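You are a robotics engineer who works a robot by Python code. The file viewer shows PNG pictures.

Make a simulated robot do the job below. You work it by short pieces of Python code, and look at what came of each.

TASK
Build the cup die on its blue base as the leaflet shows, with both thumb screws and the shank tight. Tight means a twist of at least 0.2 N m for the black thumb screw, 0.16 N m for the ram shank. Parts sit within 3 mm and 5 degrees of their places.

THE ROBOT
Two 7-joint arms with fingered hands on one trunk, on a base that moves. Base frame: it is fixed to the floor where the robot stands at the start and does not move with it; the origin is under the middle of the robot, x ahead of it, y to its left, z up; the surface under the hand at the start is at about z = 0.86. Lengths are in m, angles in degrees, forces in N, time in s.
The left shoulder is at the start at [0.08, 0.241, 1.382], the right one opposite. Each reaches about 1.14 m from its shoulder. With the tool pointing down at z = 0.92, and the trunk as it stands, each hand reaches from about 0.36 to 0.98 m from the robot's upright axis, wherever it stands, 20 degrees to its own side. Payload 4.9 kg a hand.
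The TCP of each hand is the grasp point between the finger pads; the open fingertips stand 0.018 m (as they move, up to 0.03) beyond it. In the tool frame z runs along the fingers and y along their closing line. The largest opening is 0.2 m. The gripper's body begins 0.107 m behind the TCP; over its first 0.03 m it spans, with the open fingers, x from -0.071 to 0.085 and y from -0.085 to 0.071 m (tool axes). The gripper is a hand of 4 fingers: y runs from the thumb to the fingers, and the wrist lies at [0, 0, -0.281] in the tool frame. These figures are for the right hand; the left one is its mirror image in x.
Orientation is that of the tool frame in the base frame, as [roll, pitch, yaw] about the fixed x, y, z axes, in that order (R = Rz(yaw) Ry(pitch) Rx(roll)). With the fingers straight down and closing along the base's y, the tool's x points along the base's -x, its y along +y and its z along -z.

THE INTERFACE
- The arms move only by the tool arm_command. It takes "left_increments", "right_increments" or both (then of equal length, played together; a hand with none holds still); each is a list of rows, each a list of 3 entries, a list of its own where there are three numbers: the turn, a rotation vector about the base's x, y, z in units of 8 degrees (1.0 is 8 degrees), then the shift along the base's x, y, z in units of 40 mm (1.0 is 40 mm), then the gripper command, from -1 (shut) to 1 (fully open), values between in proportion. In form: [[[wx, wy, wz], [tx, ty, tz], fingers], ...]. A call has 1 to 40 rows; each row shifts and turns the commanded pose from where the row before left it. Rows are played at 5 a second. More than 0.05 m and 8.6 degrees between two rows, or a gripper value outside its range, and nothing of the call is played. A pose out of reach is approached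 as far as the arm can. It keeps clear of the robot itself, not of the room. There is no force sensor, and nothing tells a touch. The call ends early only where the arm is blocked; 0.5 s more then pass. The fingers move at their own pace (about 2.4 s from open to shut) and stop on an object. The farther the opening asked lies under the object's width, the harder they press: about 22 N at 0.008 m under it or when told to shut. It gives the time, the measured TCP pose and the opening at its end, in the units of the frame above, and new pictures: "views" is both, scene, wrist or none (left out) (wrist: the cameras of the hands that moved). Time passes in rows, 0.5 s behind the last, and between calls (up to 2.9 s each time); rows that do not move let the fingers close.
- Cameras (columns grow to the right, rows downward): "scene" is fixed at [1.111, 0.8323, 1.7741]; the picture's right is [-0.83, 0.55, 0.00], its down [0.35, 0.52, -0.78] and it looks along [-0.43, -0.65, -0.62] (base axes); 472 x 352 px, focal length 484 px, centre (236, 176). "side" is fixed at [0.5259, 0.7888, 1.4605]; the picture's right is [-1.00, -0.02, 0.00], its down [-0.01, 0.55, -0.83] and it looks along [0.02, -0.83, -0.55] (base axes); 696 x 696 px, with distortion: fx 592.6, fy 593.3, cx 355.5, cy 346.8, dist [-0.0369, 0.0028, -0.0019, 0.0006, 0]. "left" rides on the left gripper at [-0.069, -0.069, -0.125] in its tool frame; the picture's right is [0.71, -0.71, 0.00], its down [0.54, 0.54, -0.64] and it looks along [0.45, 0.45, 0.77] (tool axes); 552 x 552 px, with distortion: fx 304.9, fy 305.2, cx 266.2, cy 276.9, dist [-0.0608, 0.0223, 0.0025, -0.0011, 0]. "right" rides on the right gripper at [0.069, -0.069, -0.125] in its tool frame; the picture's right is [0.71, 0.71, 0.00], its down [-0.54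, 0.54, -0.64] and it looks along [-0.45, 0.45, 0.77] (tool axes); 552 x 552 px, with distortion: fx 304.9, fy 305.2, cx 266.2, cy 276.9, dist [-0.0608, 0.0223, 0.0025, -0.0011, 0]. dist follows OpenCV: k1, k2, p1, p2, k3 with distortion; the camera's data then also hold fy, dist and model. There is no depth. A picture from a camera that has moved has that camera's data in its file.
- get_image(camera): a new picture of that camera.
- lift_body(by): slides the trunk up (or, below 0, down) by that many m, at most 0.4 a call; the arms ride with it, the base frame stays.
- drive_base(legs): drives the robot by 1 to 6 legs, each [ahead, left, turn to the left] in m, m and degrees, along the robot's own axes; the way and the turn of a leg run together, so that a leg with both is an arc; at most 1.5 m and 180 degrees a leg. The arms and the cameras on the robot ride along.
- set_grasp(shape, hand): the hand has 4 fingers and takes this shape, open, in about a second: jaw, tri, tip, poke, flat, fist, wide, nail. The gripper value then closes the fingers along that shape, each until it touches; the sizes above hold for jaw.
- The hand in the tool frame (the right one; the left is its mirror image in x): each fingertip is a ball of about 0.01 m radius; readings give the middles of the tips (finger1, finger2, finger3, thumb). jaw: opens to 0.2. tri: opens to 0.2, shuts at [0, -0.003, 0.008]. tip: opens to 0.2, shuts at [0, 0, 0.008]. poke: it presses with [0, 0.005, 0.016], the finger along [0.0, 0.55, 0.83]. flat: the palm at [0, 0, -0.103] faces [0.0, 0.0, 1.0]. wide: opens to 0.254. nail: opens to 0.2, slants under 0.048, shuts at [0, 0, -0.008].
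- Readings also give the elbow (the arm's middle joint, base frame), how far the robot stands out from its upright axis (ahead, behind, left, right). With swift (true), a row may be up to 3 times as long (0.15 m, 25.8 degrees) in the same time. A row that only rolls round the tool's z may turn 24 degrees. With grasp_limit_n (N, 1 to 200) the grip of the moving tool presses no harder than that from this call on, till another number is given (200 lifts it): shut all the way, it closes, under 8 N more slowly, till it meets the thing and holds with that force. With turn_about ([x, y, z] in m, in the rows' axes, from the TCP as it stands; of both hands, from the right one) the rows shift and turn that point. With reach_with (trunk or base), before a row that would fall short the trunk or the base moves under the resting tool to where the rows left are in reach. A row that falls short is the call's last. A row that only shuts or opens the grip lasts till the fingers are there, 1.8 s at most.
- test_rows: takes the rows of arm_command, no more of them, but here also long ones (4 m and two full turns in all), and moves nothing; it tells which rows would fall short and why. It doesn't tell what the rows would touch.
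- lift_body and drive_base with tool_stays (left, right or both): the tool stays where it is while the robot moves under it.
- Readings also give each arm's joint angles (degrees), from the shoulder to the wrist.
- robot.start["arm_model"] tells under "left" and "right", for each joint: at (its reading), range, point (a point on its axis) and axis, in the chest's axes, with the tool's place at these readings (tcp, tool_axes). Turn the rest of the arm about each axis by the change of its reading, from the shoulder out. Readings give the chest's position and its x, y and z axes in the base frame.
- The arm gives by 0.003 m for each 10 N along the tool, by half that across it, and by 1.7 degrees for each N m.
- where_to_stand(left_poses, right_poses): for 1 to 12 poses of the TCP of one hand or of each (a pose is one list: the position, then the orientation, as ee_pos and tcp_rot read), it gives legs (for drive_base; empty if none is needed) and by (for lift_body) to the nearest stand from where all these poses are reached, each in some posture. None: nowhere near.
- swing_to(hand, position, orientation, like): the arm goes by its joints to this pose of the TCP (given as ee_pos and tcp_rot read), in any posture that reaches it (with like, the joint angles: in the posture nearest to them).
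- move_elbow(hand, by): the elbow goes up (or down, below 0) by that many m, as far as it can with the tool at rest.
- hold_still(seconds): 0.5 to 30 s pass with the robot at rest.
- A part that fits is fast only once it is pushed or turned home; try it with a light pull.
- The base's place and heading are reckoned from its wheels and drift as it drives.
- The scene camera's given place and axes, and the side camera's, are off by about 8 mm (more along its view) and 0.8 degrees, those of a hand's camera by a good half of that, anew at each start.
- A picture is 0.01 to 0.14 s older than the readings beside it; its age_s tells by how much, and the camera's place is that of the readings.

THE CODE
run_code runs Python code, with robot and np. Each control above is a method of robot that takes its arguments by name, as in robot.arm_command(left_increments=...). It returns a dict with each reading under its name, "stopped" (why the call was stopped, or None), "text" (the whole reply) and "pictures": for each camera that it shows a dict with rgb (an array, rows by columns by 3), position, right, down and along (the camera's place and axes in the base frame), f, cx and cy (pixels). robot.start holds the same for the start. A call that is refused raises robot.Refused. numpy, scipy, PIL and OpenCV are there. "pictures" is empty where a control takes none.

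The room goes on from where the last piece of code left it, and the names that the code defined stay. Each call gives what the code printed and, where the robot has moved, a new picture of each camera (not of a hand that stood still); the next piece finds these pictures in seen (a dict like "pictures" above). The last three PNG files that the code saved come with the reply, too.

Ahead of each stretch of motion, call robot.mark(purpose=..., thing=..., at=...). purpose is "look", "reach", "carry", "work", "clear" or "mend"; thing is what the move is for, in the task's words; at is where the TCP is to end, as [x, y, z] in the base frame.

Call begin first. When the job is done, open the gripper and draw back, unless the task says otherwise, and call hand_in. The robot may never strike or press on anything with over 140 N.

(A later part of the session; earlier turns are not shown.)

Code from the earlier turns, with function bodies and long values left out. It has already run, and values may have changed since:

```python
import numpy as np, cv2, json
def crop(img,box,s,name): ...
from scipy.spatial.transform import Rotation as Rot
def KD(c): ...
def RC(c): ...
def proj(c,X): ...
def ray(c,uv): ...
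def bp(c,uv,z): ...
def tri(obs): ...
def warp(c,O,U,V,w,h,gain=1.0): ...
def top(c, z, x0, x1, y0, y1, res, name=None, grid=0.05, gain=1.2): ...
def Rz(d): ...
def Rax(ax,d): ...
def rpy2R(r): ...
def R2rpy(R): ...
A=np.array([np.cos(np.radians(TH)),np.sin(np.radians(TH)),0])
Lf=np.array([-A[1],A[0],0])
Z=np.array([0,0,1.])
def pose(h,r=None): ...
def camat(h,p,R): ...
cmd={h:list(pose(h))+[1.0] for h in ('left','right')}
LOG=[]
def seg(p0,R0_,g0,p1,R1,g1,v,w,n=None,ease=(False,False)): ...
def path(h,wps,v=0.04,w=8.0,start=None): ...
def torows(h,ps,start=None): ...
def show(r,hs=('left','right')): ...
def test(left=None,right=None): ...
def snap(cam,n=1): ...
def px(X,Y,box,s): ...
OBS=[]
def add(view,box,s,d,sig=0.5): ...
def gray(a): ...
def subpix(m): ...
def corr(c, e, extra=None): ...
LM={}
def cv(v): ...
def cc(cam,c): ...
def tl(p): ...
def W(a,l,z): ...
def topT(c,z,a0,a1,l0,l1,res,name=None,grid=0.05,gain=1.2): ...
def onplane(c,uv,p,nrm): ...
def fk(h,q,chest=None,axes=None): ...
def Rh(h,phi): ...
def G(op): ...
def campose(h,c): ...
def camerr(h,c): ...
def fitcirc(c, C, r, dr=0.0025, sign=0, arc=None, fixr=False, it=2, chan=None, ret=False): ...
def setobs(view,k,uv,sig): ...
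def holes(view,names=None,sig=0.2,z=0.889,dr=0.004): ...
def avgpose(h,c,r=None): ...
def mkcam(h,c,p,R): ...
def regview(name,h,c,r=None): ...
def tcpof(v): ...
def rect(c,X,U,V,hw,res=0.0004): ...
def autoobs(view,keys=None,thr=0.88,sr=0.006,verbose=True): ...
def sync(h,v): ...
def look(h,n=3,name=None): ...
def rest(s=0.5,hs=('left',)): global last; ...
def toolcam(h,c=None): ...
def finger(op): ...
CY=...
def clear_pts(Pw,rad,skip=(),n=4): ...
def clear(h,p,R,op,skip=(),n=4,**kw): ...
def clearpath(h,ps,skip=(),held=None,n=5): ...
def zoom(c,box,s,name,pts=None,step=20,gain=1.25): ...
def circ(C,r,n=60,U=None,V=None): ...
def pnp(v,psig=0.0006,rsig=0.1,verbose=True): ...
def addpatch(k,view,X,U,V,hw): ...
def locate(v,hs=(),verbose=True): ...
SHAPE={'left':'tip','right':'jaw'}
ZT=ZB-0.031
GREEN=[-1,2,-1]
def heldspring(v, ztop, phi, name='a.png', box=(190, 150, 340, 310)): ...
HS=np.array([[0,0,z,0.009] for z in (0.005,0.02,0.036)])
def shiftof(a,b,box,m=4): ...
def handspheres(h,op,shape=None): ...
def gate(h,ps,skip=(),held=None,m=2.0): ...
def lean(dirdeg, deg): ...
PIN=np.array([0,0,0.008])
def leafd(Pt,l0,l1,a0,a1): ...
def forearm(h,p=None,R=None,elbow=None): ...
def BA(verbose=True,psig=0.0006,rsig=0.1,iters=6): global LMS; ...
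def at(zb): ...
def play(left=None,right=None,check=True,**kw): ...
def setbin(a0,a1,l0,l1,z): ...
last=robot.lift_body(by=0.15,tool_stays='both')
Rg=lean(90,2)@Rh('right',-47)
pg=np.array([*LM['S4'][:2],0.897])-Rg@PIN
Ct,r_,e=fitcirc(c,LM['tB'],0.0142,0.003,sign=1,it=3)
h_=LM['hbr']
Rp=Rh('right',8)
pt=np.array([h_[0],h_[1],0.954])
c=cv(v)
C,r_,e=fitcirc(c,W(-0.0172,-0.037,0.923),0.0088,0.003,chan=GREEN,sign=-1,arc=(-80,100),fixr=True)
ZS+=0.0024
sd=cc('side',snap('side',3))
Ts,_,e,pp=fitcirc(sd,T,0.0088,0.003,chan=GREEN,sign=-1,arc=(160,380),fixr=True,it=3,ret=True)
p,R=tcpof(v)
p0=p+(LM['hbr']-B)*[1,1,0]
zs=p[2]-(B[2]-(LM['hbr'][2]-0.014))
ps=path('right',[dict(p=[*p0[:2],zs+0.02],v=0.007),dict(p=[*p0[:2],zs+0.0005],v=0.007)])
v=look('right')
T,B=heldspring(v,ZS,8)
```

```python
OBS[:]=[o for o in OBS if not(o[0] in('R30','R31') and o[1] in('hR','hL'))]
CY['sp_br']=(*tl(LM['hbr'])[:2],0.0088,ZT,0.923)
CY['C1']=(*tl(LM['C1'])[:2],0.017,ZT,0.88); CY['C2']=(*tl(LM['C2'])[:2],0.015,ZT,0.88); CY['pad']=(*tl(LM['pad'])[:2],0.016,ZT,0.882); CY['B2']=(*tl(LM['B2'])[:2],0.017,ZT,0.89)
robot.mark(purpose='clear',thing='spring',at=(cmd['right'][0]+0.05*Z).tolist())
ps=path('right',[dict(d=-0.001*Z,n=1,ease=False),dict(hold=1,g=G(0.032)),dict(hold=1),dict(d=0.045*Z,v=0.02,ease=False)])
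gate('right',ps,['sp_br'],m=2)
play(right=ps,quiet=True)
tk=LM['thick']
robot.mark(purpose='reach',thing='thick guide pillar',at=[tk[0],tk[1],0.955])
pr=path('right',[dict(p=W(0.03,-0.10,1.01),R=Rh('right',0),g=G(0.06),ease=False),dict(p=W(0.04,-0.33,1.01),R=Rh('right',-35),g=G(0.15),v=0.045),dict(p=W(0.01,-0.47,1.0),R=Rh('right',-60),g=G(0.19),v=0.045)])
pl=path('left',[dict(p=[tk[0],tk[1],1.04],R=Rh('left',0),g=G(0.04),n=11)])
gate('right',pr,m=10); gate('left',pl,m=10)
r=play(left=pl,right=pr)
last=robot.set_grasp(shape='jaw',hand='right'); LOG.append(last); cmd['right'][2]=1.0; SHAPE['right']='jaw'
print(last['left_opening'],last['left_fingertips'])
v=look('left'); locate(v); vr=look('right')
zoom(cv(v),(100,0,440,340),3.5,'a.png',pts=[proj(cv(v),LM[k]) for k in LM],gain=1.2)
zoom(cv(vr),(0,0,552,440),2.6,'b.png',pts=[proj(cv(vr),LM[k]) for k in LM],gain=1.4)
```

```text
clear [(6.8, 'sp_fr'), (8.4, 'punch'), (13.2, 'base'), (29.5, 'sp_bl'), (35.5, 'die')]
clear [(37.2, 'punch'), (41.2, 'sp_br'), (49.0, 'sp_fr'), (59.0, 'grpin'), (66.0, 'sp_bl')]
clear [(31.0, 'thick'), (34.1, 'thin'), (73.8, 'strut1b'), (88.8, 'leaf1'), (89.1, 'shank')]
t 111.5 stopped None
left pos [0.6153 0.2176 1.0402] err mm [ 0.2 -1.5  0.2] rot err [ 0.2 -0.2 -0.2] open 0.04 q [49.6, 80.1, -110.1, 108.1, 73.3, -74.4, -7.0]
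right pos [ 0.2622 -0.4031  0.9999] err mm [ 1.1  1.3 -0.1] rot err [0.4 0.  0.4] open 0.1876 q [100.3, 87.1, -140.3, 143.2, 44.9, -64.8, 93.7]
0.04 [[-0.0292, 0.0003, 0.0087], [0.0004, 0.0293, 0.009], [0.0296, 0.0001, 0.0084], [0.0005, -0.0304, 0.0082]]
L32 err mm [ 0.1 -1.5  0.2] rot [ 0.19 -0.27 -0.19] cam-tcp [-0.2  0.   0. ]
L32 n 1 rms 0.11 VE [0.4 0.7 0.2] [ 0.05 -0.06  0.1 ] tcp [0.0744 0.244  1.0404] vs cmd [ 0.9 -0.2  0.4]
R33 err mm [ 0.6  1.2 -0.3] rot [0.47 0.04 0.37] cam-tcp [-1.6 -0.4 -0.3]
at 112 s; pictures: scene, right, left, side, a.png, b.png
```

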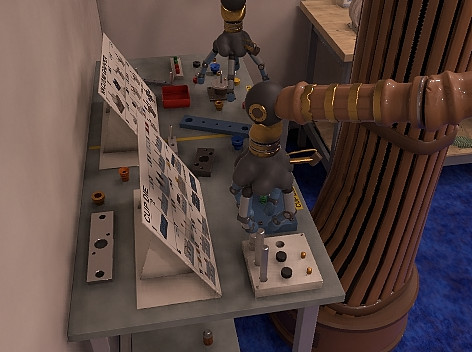

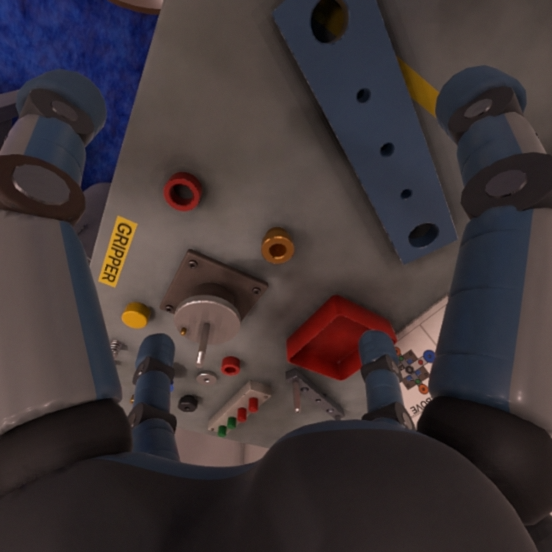

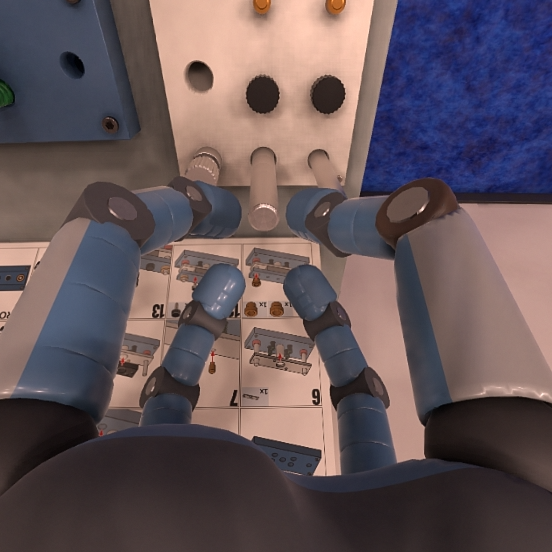

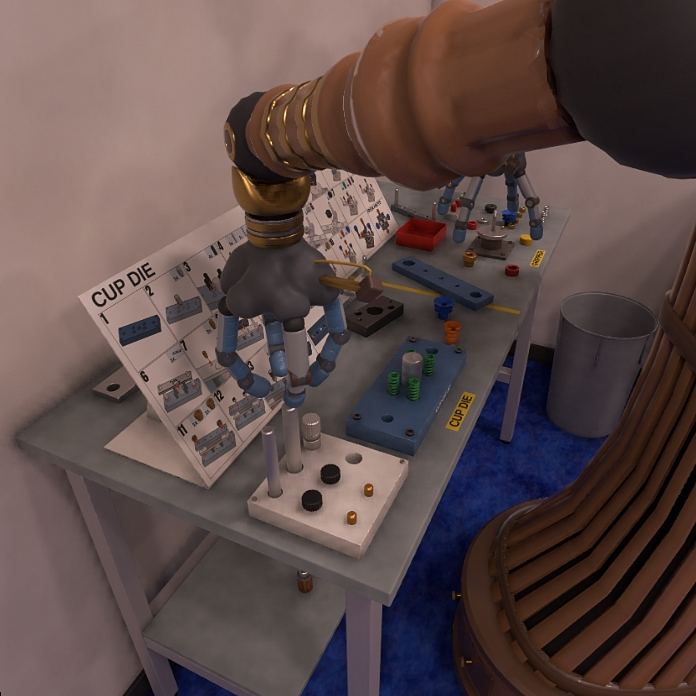

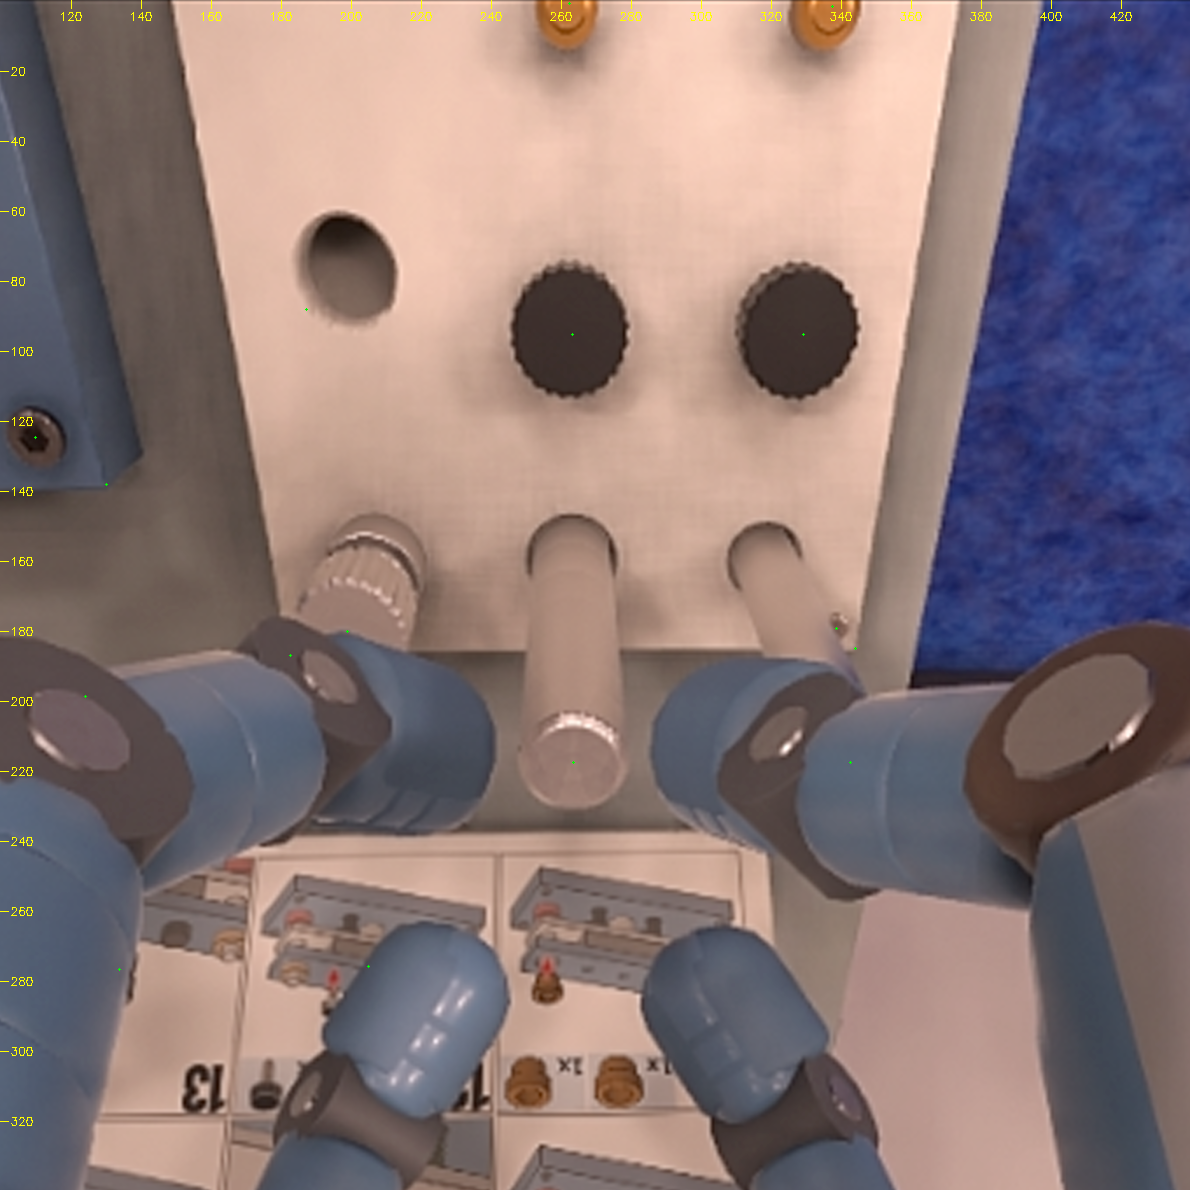

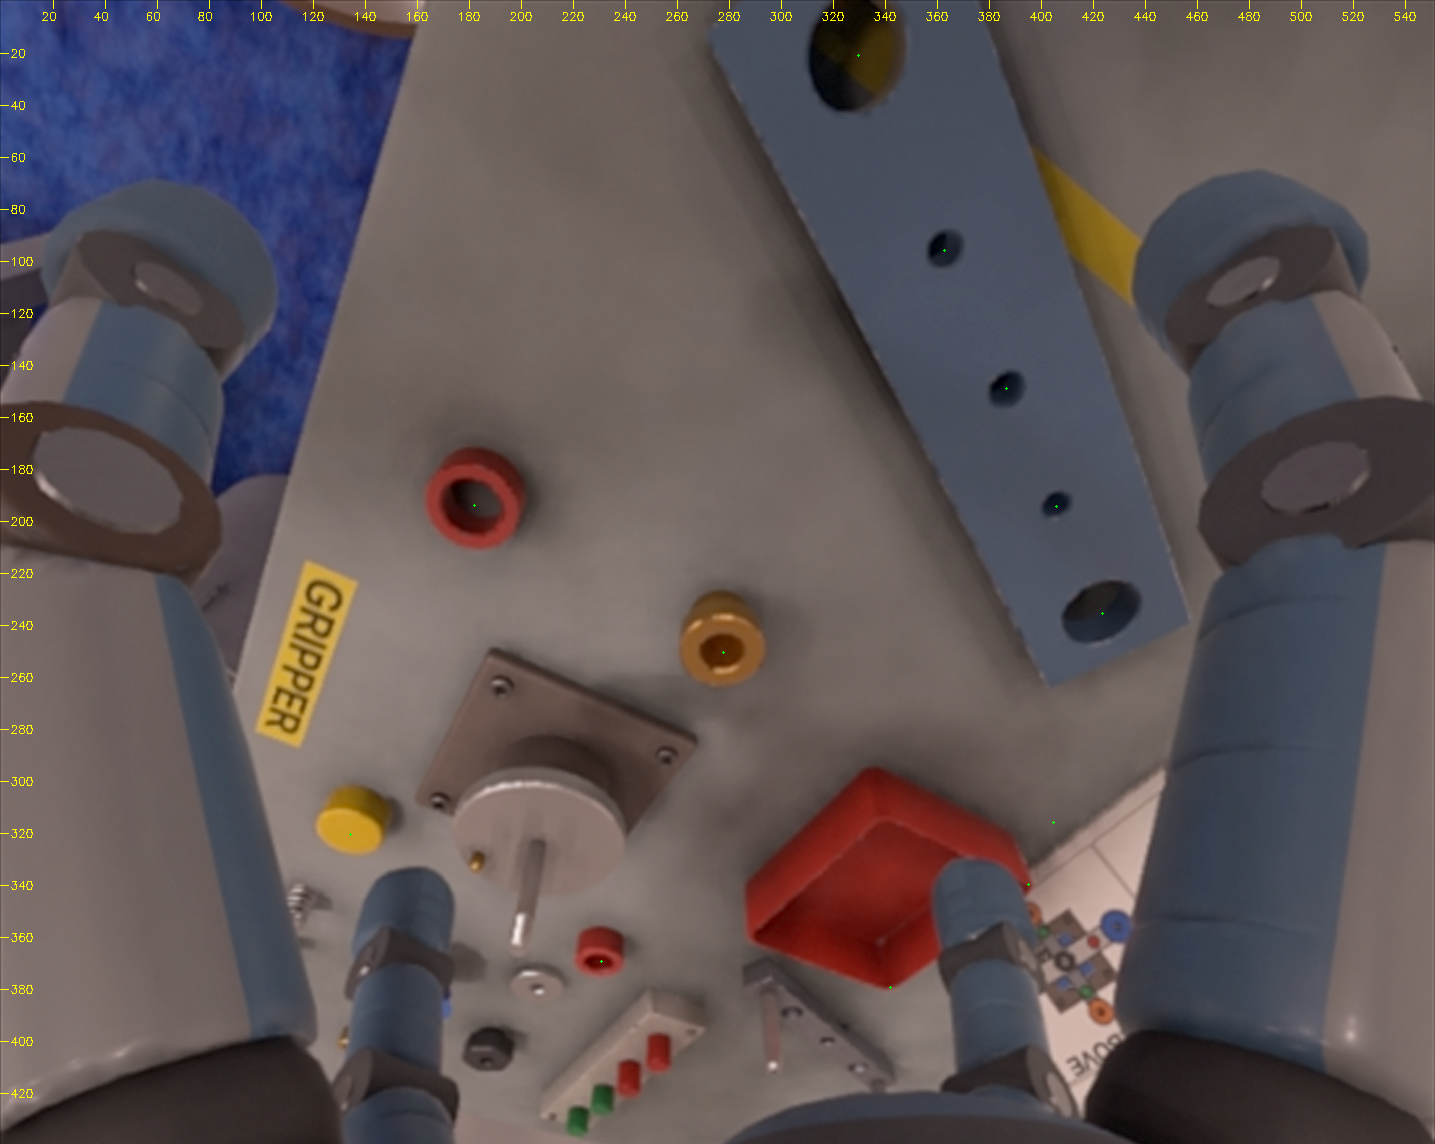

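```python
add('L32',(100,0),3.5,dict(k2=(570,333),k1=(802,333),thick=(573,763),s_bl=(34,440)),sig=0.4)
c=cv('R33')
for k,r_ in (('tS1',0.0043),('tC',0.0055),('tS2',0.0043),('tB',0.0141)):
    C,r_,e=fitcirc(c,LM[k],r_,0.003,sign=1,it=3); setobs('R33',k,proj(c,C),0.35)
add('R33',(0,0),2.6,dict(C1=(475,505),B2=(722,652),pad=(351,829),C2=(600,960)),sig=0.4)
BA()
for k in ('thick','thin','C1','C2','B2','pad','hR','hL'): print(k,tl(LM[k]),np.round(LMS[k]*1000,1))
c=cv('L32'); zt=LM['t_fl'][2]
for k,l_,r_ in (('thick',0.244,0.011),('thin',0.294,0.009)):
    C,r_,e=fitcirc(c,W(0.074,l_,zt),r_,0.002,sign=1,arc=(80,280)); print('tray hole',k,tl(C),2*r_,e)
C,r_,e=fitcirc(c,LM['thick']-0.002*Z,0.009,0.002,arc=(-90,90)); print('top',tl(C),2*r_)
sync('left','L32'); tk=LM['thick']
ps=path('left',[dict(p=[tk[0],tk[1],1.0],R=Rh('left',0),v=0.02),dict(p=[tk[0],tk[1],0.957],v=0.02)])
gate('left',ps,['thick'],m=4)
ps+=[(ps[-1][0],ps[-1][1],-1.0)]*2
r=play(left=ps,grasp_limit_n=200); print(last['left_opening'],last['left_fingertips'])
v=look('left')
zoom(cv(v),(150,100,380,380),4,'a.png',pts=[proj(cv(v),LM[k]) for k in LM],gain=1.2)
```

```text
scene [ 0.3 -4.5 10.2] [0.12 1.   0.3 ] sd [1.9 1.9 1.7] [0.07 0.08 0.08]
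side [ 4.1  0.9 -7.2] [0.28 0.06 0.29] sd [1.  1.5 1.2] [0.06 0.06 0.07]
left [ 1.2  2.1 -0.2] [-0.21  0.12  0.12] sd [0.3 0.8 0.9] [0.06 0.06 0.05]
right [-0.9 -0.6 -8.4] [-0.64  0.19  0.08] sd [0.5 0.9 1. ] [0.08 0.07 0.06]
L14 rms 0.37 VE [ 0.5 -0.4  0.2] [-0.   -0.11 -0.09] [('hfr', [-0.2, -1.1])]
R31 rms 0.29 VE [0.1 0.2 0.2] [-0.05 -0.09  0.21] []
L32 rms 0.14 VE [0.3 0.7 0.1] [ 0.08 -0.07  0.02] []
R33 rms 0.12 VE [-0.1 -0.   0.3] [-0.04 -0.02  0.  ] []
thick [0.0736 0.2441 0.9964] [0.3 0.3 1.3]
thin [0.0737 0.2943 0.9963] [0.4 0.5 1.3]
C1 [-0.0467 -0.5184  0.8802] [0.7 1.  1.8]
C2 [ 0.1115 -0.745   0.8776] [0.9 1.9 1.9]
B2 [ 0.0542 -0.5222  0.8901] [0.5 0.6 1.5]
pad [-0.04   -0.6992  0.8834] [1.5 3.  2.5]
hR [-0.0005 -0.1013  0.8915] [0.3 0.3 1.3]
hL [-0.0008  0.099   0.8915] [0.2 0.2 1.3]
tray hole thick [0.0737 0.244  0.8899] 0.02345363828518609 7.715900687128881e-05
tray hole thin [0.0739 0.2938 0.8899] 0.0196657841562004 7.99076237644528e-05
top [0.0744 0.2441 0.9944] 0.02008611644370409
clear [(17.0, 'thin'), (17.3, 'shank'), (40.8, 'k2'), (43.6, 'k1'), (48.5, 'tray')]
t 116.2 stopped None
left pos [0.6139 0.22   0.9566] err mm [-1.2  1.  -0.4] rot err [ 0.   0.  -0.1] open 0.0141 q [48.4, 74.1, -115.0, 101.5, 68.2, -69.8, -9.1]
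0.0141 [[-0.0148, -0.0004, 0.0077], [-0.0006, 0.0161, 0.0081], [0.0167, -0.0001, 0.0083], [-0.0001, -0.0172, 0.0077]]
L34 err mm [-0.8  0.2 -0.1] rot [-0.02  0.02 -0.11] cam-tcp [ 0.8 -2.2  0.7]
at 116 s; pictures: scene, left, side, a.png
```

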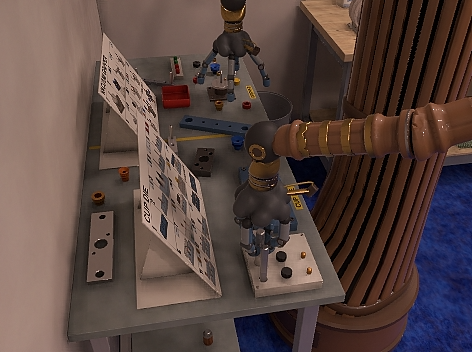

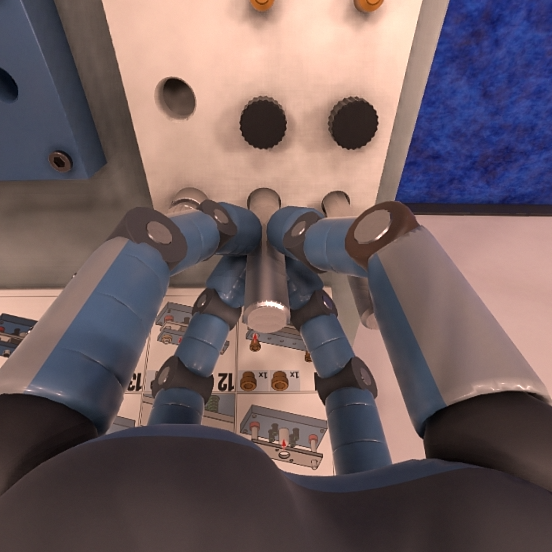

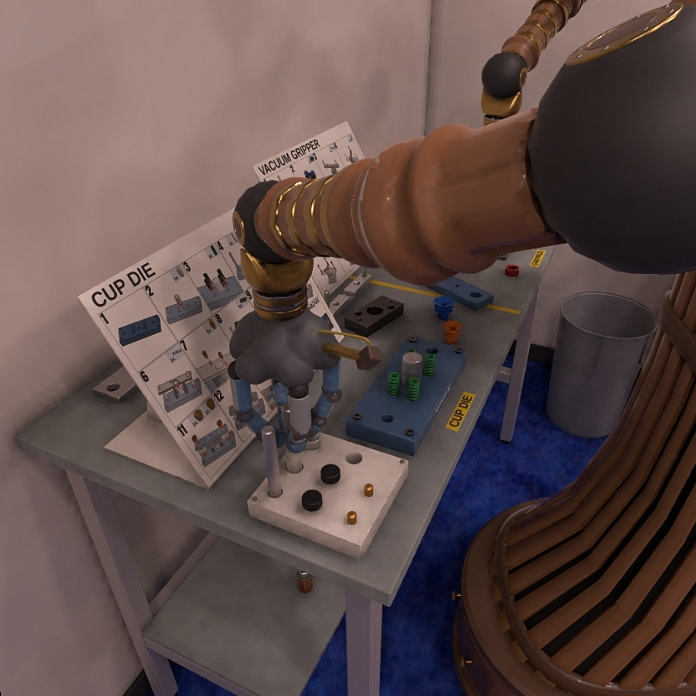

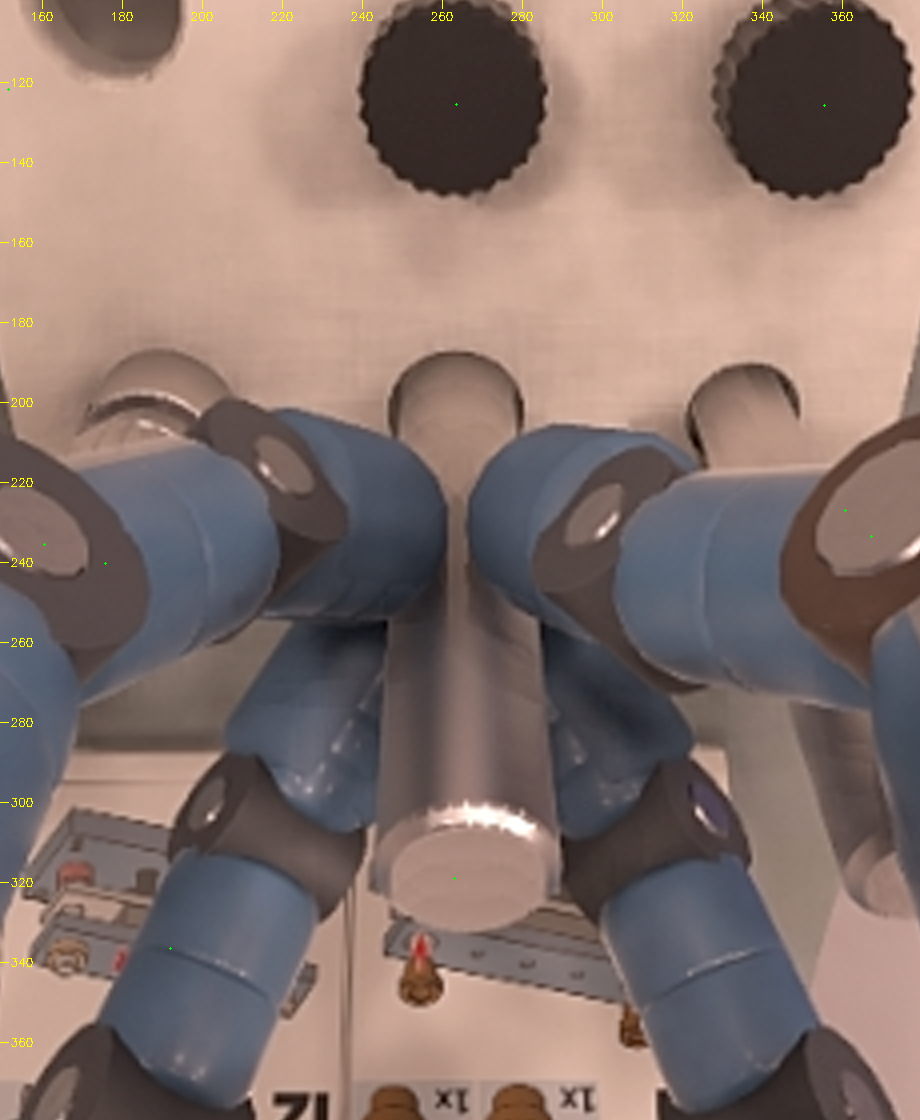

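```python
h_=LM['hR']; del CY['thick']
HP=np.array([[0,0,z,0.0105] for z in np.linspace(-0.03,0.087,10)])
robot.mark(purpose='carry',thing='thick guide pillar',at=[h_[0],h_[1],0.957])
ps=path('left',[dict(d=0.035*Z,v=0.014),dict(d=0.05*Z-0.004*Lf,v=0.03),dict(p=W(0.066,0.19,1.056)),dict(p=W(0.02,-0.04,1.056),v=0.048),dict(p=W(0.002,-0.093,1.04)),dict(p=[h_[0],h_[1],1.003],v=0.02)])
sv=cmd['left']; cmd['left']=list(ps[4]); gate('left',ps[5:],held=HP,m=4); cmd['left']=sv
r=play(left=ps); print(last['left_opening'],last['left_fingertips'])
v=look('left'); locate(v,['hR'])
c=cv(v); p,R=tcpof(v); sd=cc('side',snap('side',4))
ax=[p+R@np.array([0,0,z]) for z in (0.077,0.087,0.097)]
zoom(c,(200,140,330,350),5,'a.png',pts=list(proj(c,circ(LM['hR'],0.0107)))+list(proj(c,circ(ax[1],0.01))),gain=1.4)
zoom(sd,(400,260,470,365),10,'b.png',pts=list(proj(sd,circ(ax[1],0.01,30))),step=10,gain=1.5)
```

```text
clear [(13.2, 'base'), (18.0, 'shank'), (23.6, 'punch'), (32.1, 'sp_br'), (33.5, 'thin')]
t 120.6 stopped None
left pos [ 0.4048 -0.0641  1.0034] err mm [0.4 0.5 0.4] rot err [-0.2  0.3 -0.1] open 0.0141 q [19.7, 67.6, -111.5, 119.2, 60.0, -83.4, 36.0]
0.0141 [[-0.0148, -0.0004, 0.0077], [-0.0003, 0.0167, 0.0076], [0.0186, 0.0001, 0.0081], [0.0003, -0.0158, 0.0077]]
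L35 err mm [-0.3  0.3  0.5] rot [-0.21  0.34 -0.08] cam-tcp [-1.6 -0.4  0.3]
L35 n 4 rms 0.32 VE [0.3 0.2 0.4] [ 0.01 -0.07  0.02] tcp [-0.0006 -0.1008  1.004 ] vs cmd [-0.1  0.6  1. ]
at 121 s; pictures: scene, left, side, a.png, b.png
```

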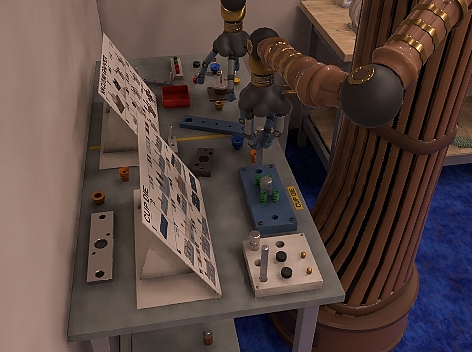

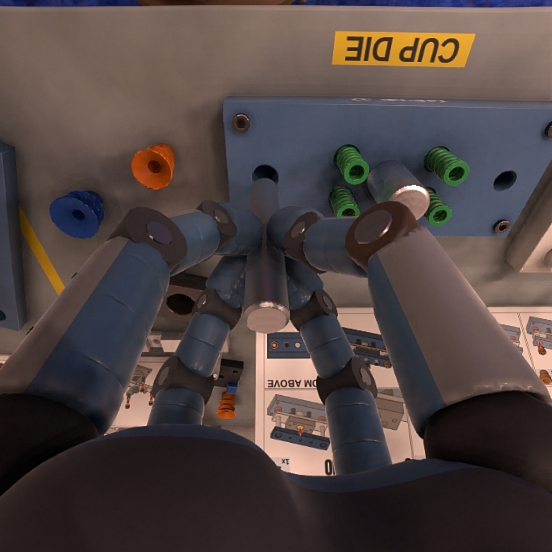

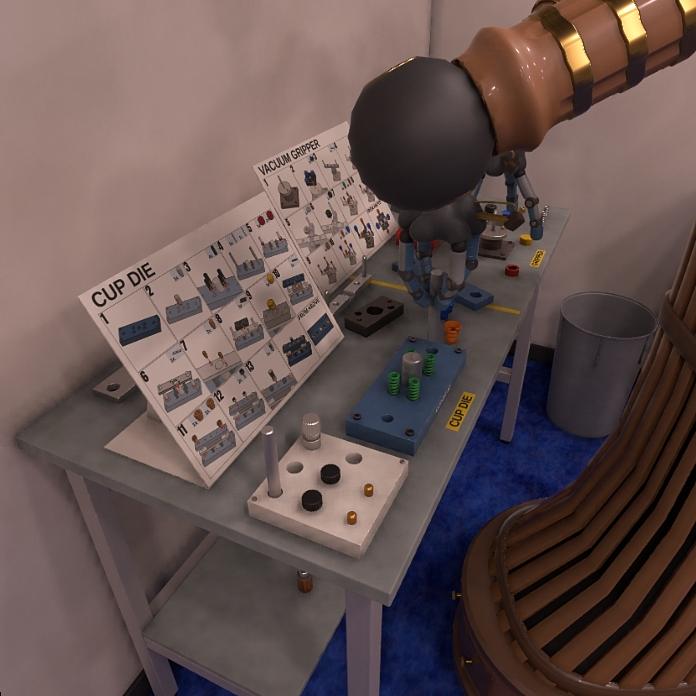

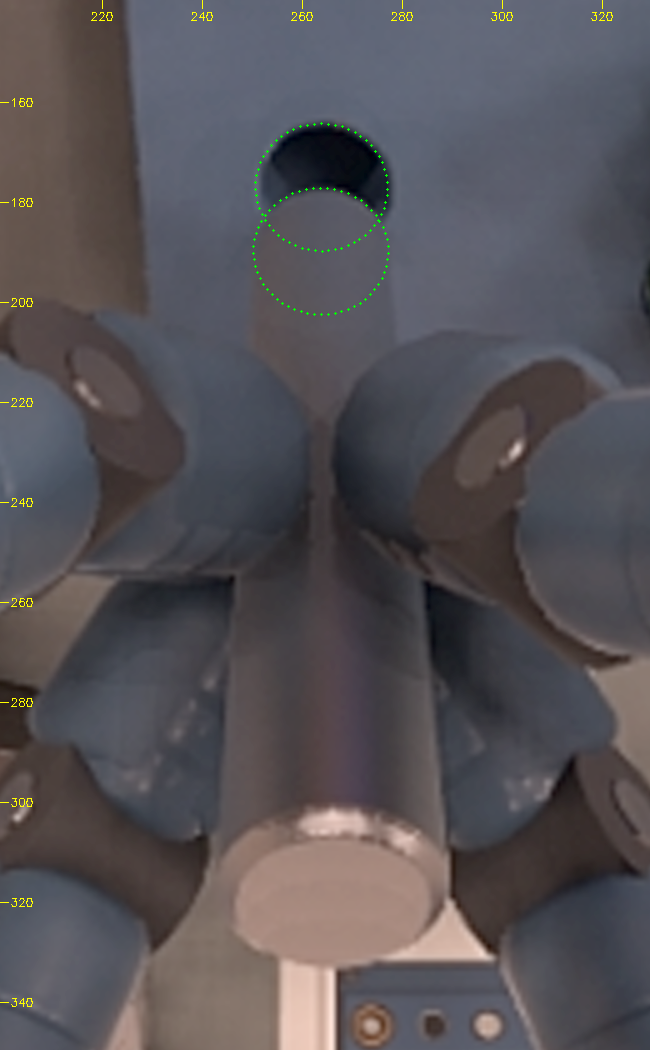

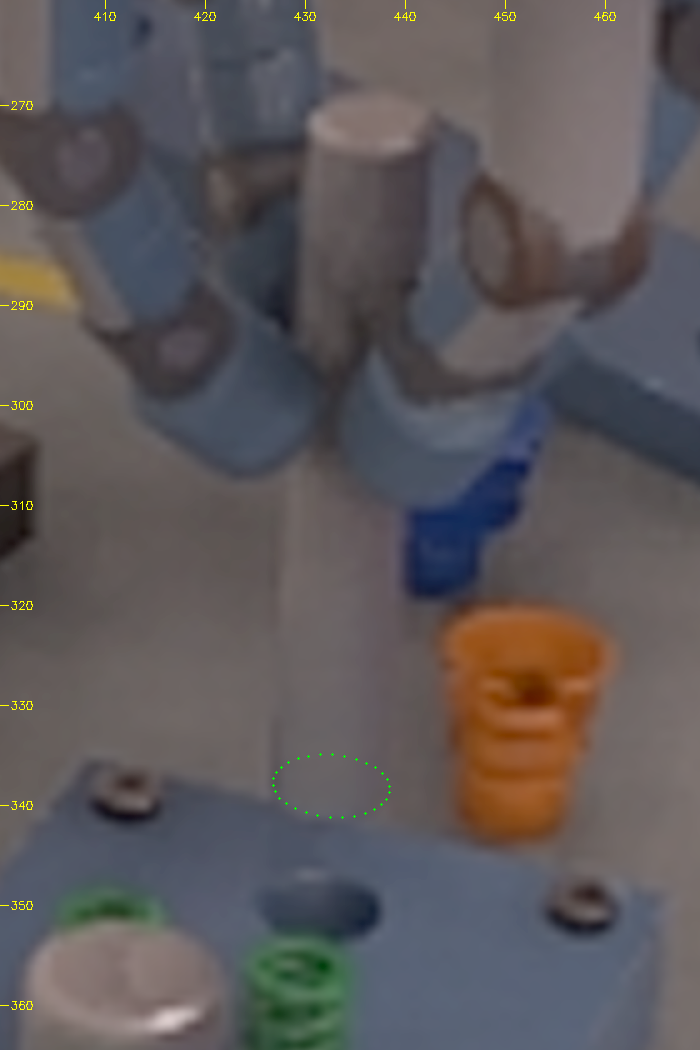

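```python
sync('left',v)
def pillarpose(v,r_,ztop,zbot,phi,show_=True):
    c=cv(v); p,R=tcpof(v)
    T,_,e,pp=fitcirc(c,p+R@np.array([0,0,ztop]),r_-0.002,0.0025,arc=(phi-80,phi+80),fixr=True,it=3,ret=True)
    B,_,e2,pp2=fitcirc(c,p+R@np.array([0,0,zbot]),r_,0.002,arc=(phi+105,phi+255),fixr=True,it=3,ret=True,chan=[1,0,-0.5])
    print('top',tl(T),round(e*1000,2),'bottom',tl(B),round(e2*1000,2),'tool',np.round(R.T@(T-p)*1000,1),np.round(R.T@(B-p)*1000,1))
    if show_: zoom(c,(220,150,310,350),5,'a.png',pts=list(pp)+list(pp2),gain=1.4)
    return T,B
T,B=pillarpose(v,0.01,-0.0395,0.087,0)
Ch,r_,e=fitcirc(cv(v),LM['hR'],0.0107,0.002,sign=1,arc=(80,280),fixr=True); print('hole',tl(Ch),e,tl(LM['hR']))
```

```text
top [ 0.0017 -0.0991  1.0435] 0.22 bottom [-0.0006 -0.1011  0.917 ] 0.06 tool [  2.6   0.4 -39.5] [ 0.3  0.  87. ]
hole [-0.0004 -0.1007  0.8915] 0.00012148274146137148 [-0.0005 -0.1013  0.8915]
at 121 s; pictures: a.png
```

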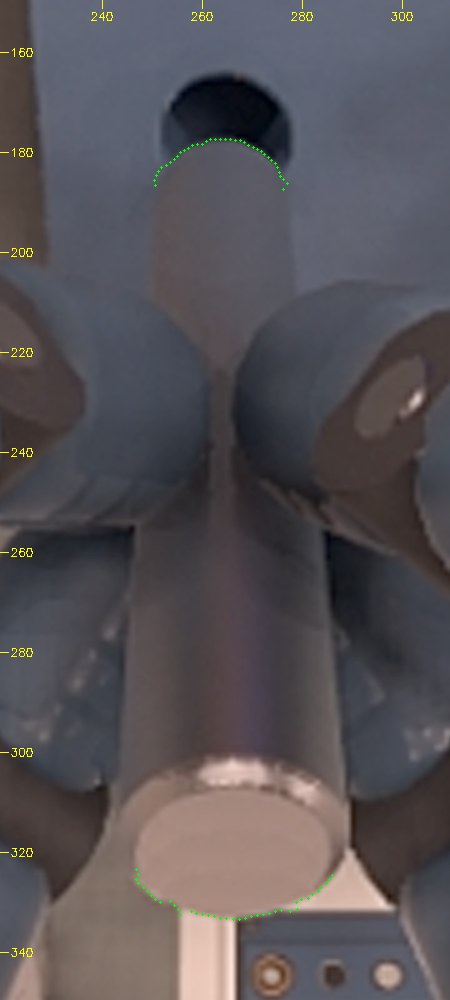

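```python
def upright(h,T,B):
    p,R=cmd[h][:2]; u=(T-B)/np.linalg.norm(T-B); ax=np.cross(u,Z); R2=Rot.from_rotvec(ax).as_matrix()@R
    return R2,R.T@(B-p)
T2=T-0.001*A
R2,bt=upright('left',T2,B); tg=Ch.copy()
def at(zb): return np.array([tg[0],tg[1],zb])-R2@bt
ps=path('left',[dict(p=at(0.897),R=R2,v=0.008),dict(p=at(0.885),v=0.004),dict(p=at(0.874),v=0.006)])
gate('left',ps,m=4)
r=play(left=ps); print(last['left_opening'],last['left_fingertips'])
v=look('left'); locate(v)
zoom(cv(v),(200,140,330,350),5,'a.png',gain=1.4)
```

```text
clear [(42.6, 'sp_fr'), (42.9, 'sp_br'), (49.9, 'base'), (59.6, 'or2'), (62.9, 'punch')]
t 123.3 stopped None
left pos [ 0.4035 -0.0651  0.9608] err mm [-0.  -0.4 -0.2] rot err [0.1 0.1 0.1] open 0.0141 q [18.6, 65.4, -115.1, 115.4, 56.1, -80.8, 35.8]
0.0141 [[-0.0148, -0.0004, 0.0077], [-0.0003, 0.0167, 0.0076], [0.0186, 0.0001, 0.0081], [0.0003, -0.0158, 0.0077]]
L36 err mm [-0.1 -0.7 -0.7] rot [0.13 0.09 0.01] cam-tcp [-0.3 -0.8 -1.2]
L36 n 2 rms 0.04 VE [0.2 0.4 0.1] [ 0.05 -0.03 -0.01] tcp [-0.0011 -0.1019  0.9605] vs cmd [ 0.2 -0.1 -0.5]
at 123 s; pictures: scene, left, side, a.png
```

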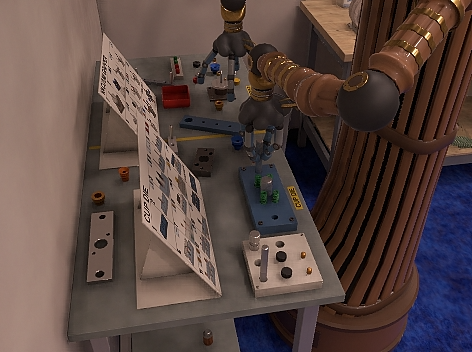

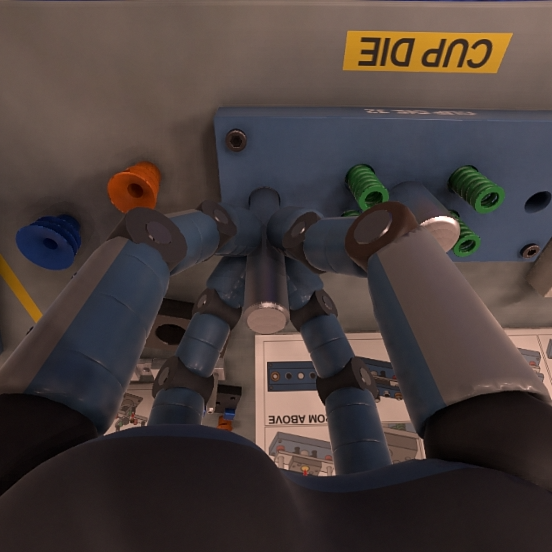

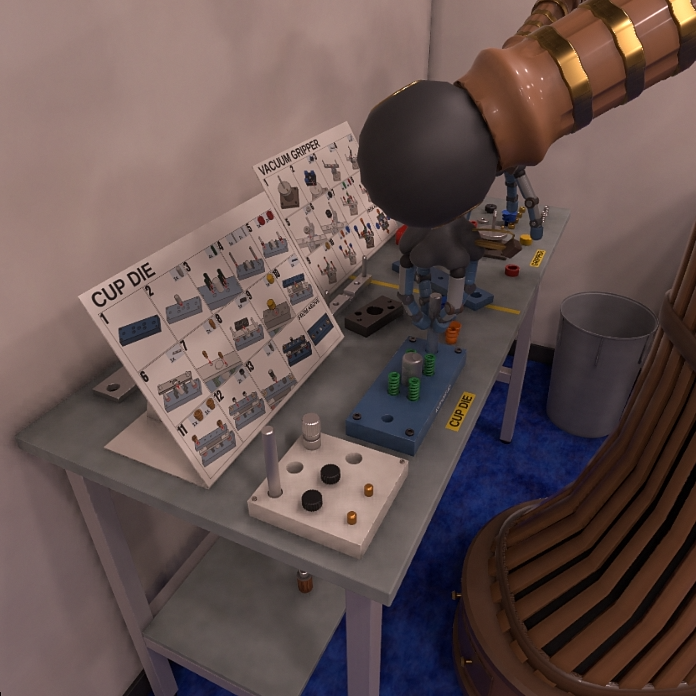

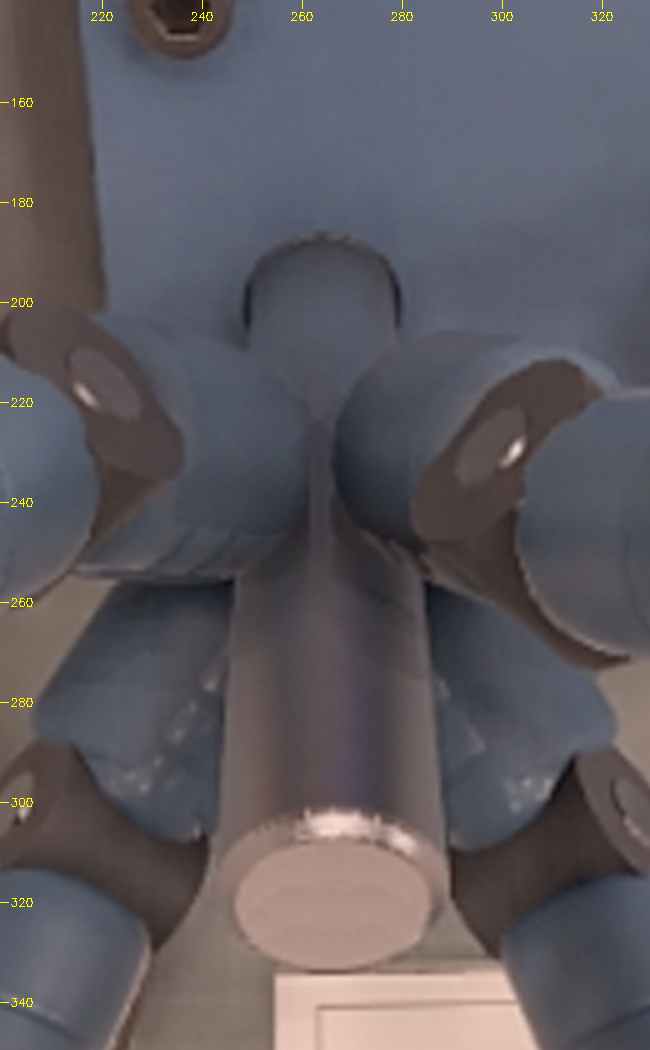

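```python
robot.mark(purpose='work',thing='thick guide pillar',at=[*cmd['left'][0][:2],0.953])
r=play(left=path('left',[dict(d=-0.014*Z,n=4,ease=False),dict(hold=1)])); print(last['left_opening'],last['left_fingertips'])
v=look('left'); locate(v)
zoom(cv(v),(200,140,330,350),5,'a.png',gain=1.4)
```

```text
t 124.5 stopped None
left pos [ 0.4033 -0.0664  0.9567] err mm [-0.2 -1.7  9.7] rot err [-0.  -0.1  0.1] open 0.016 q [18.4, 65.0, -115.1, 114.8, 55.7, -80.7, 35.6]
0.016 [[-0.0156, -0.0004, 0.0069], [-0.0003, 0.0167, 0.0076], [0.0172, -0.0016, 0.0082], [-0.0002, -0.0175, 0.0072]]
L37 err mm [-0.5 -1.7 10. ] rot [-0.01 -0.1   0.05] cam-tcp [-0.6 -0.1  0.7]
L37 n 2 rms 0.03 VE [0.4 0.7 0.4] [ 0.09 -0.06 -0.  ] tcp [-0.0009 -0.1026  0.9574] vs cmd [ 0.4 -0.8 10.4]
at 125 s; pictures: scene, left, side, a.png
```

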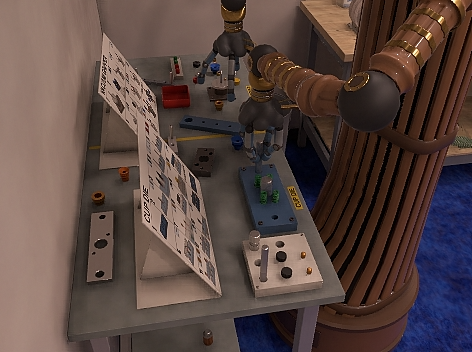

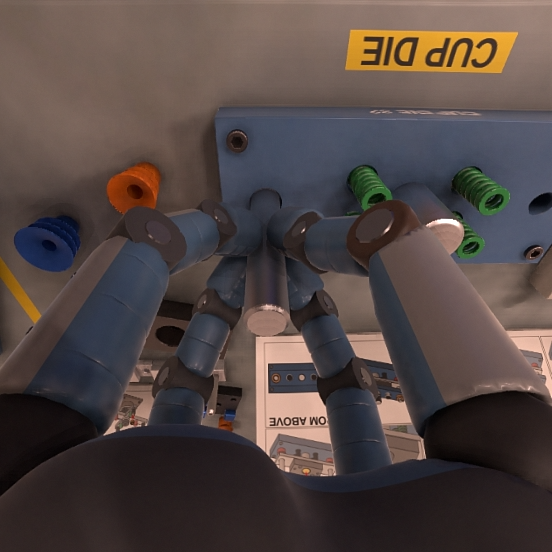

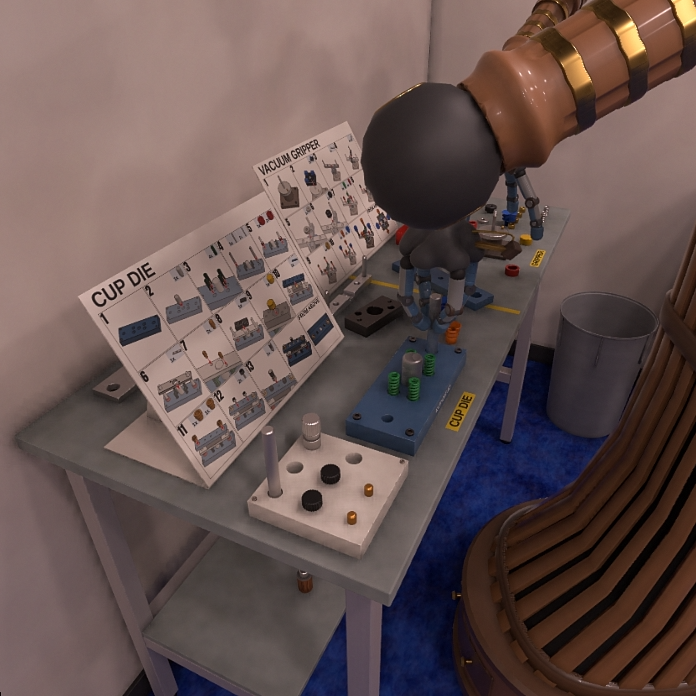

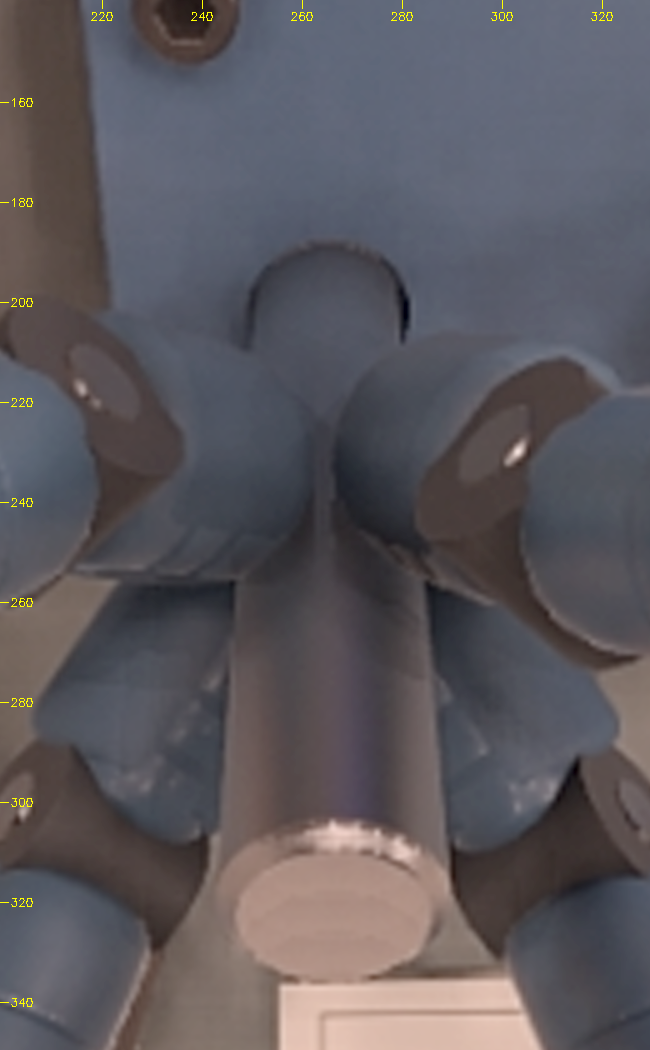

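```python
c7=cv('L7')
# floor circle of the left hole at several assumed depths
zoom(c7,(335,20,405,90),10,'b.png',pts=list(proj(c7,circ(LM['hL']-0.02*Z,0.0086,40))),gain=1.6,step=10)
r=play(left=path('left',[dict(d=0.0145*Z+0.0005*Lf,n=3,ease=False),dict(hold=1)])); print(last['left_opening'],last['left_fingertips'])
v=look('left'); locate(v)
zoom(cv(v),(200,140,330,350),5,'a.png',gain=1.4)
```

```text
t 125.4 stopped None
left pos [ 0.4035 -0.0644  0.9604] err mm [-0.2 -0.2 -1.1] rot err [ 0.1 -0.   0.1] open 0.0161 q [18.7, 65.2, -114.9, 115.7, 55.9, -81.2, 35.9]
0.0161 [[-0.0156, -0.0004, 0.0069], [-0.0015, 0.0164, 0.008], [0.0172, 0.0, 0.0086], [-0.0002, -0.0175, 0.0072]]
L38 err mm [-0.5 -0.5 -0.3] rot [ 0.09 -0.01  0.07] cam-tcp [-0.6 -0.9  1.9]
L38 n 2 rms 0.06 VE [ 0.2 -0.3 -0.2] [-0.04 -0.02 -0.02] tcp [-0.0011 -0.1022  0.961 ] vs cmd [ 0.2 -0.9 -0.5]
at 125 s; pictures: scene, left, side, b.png, a.png
```

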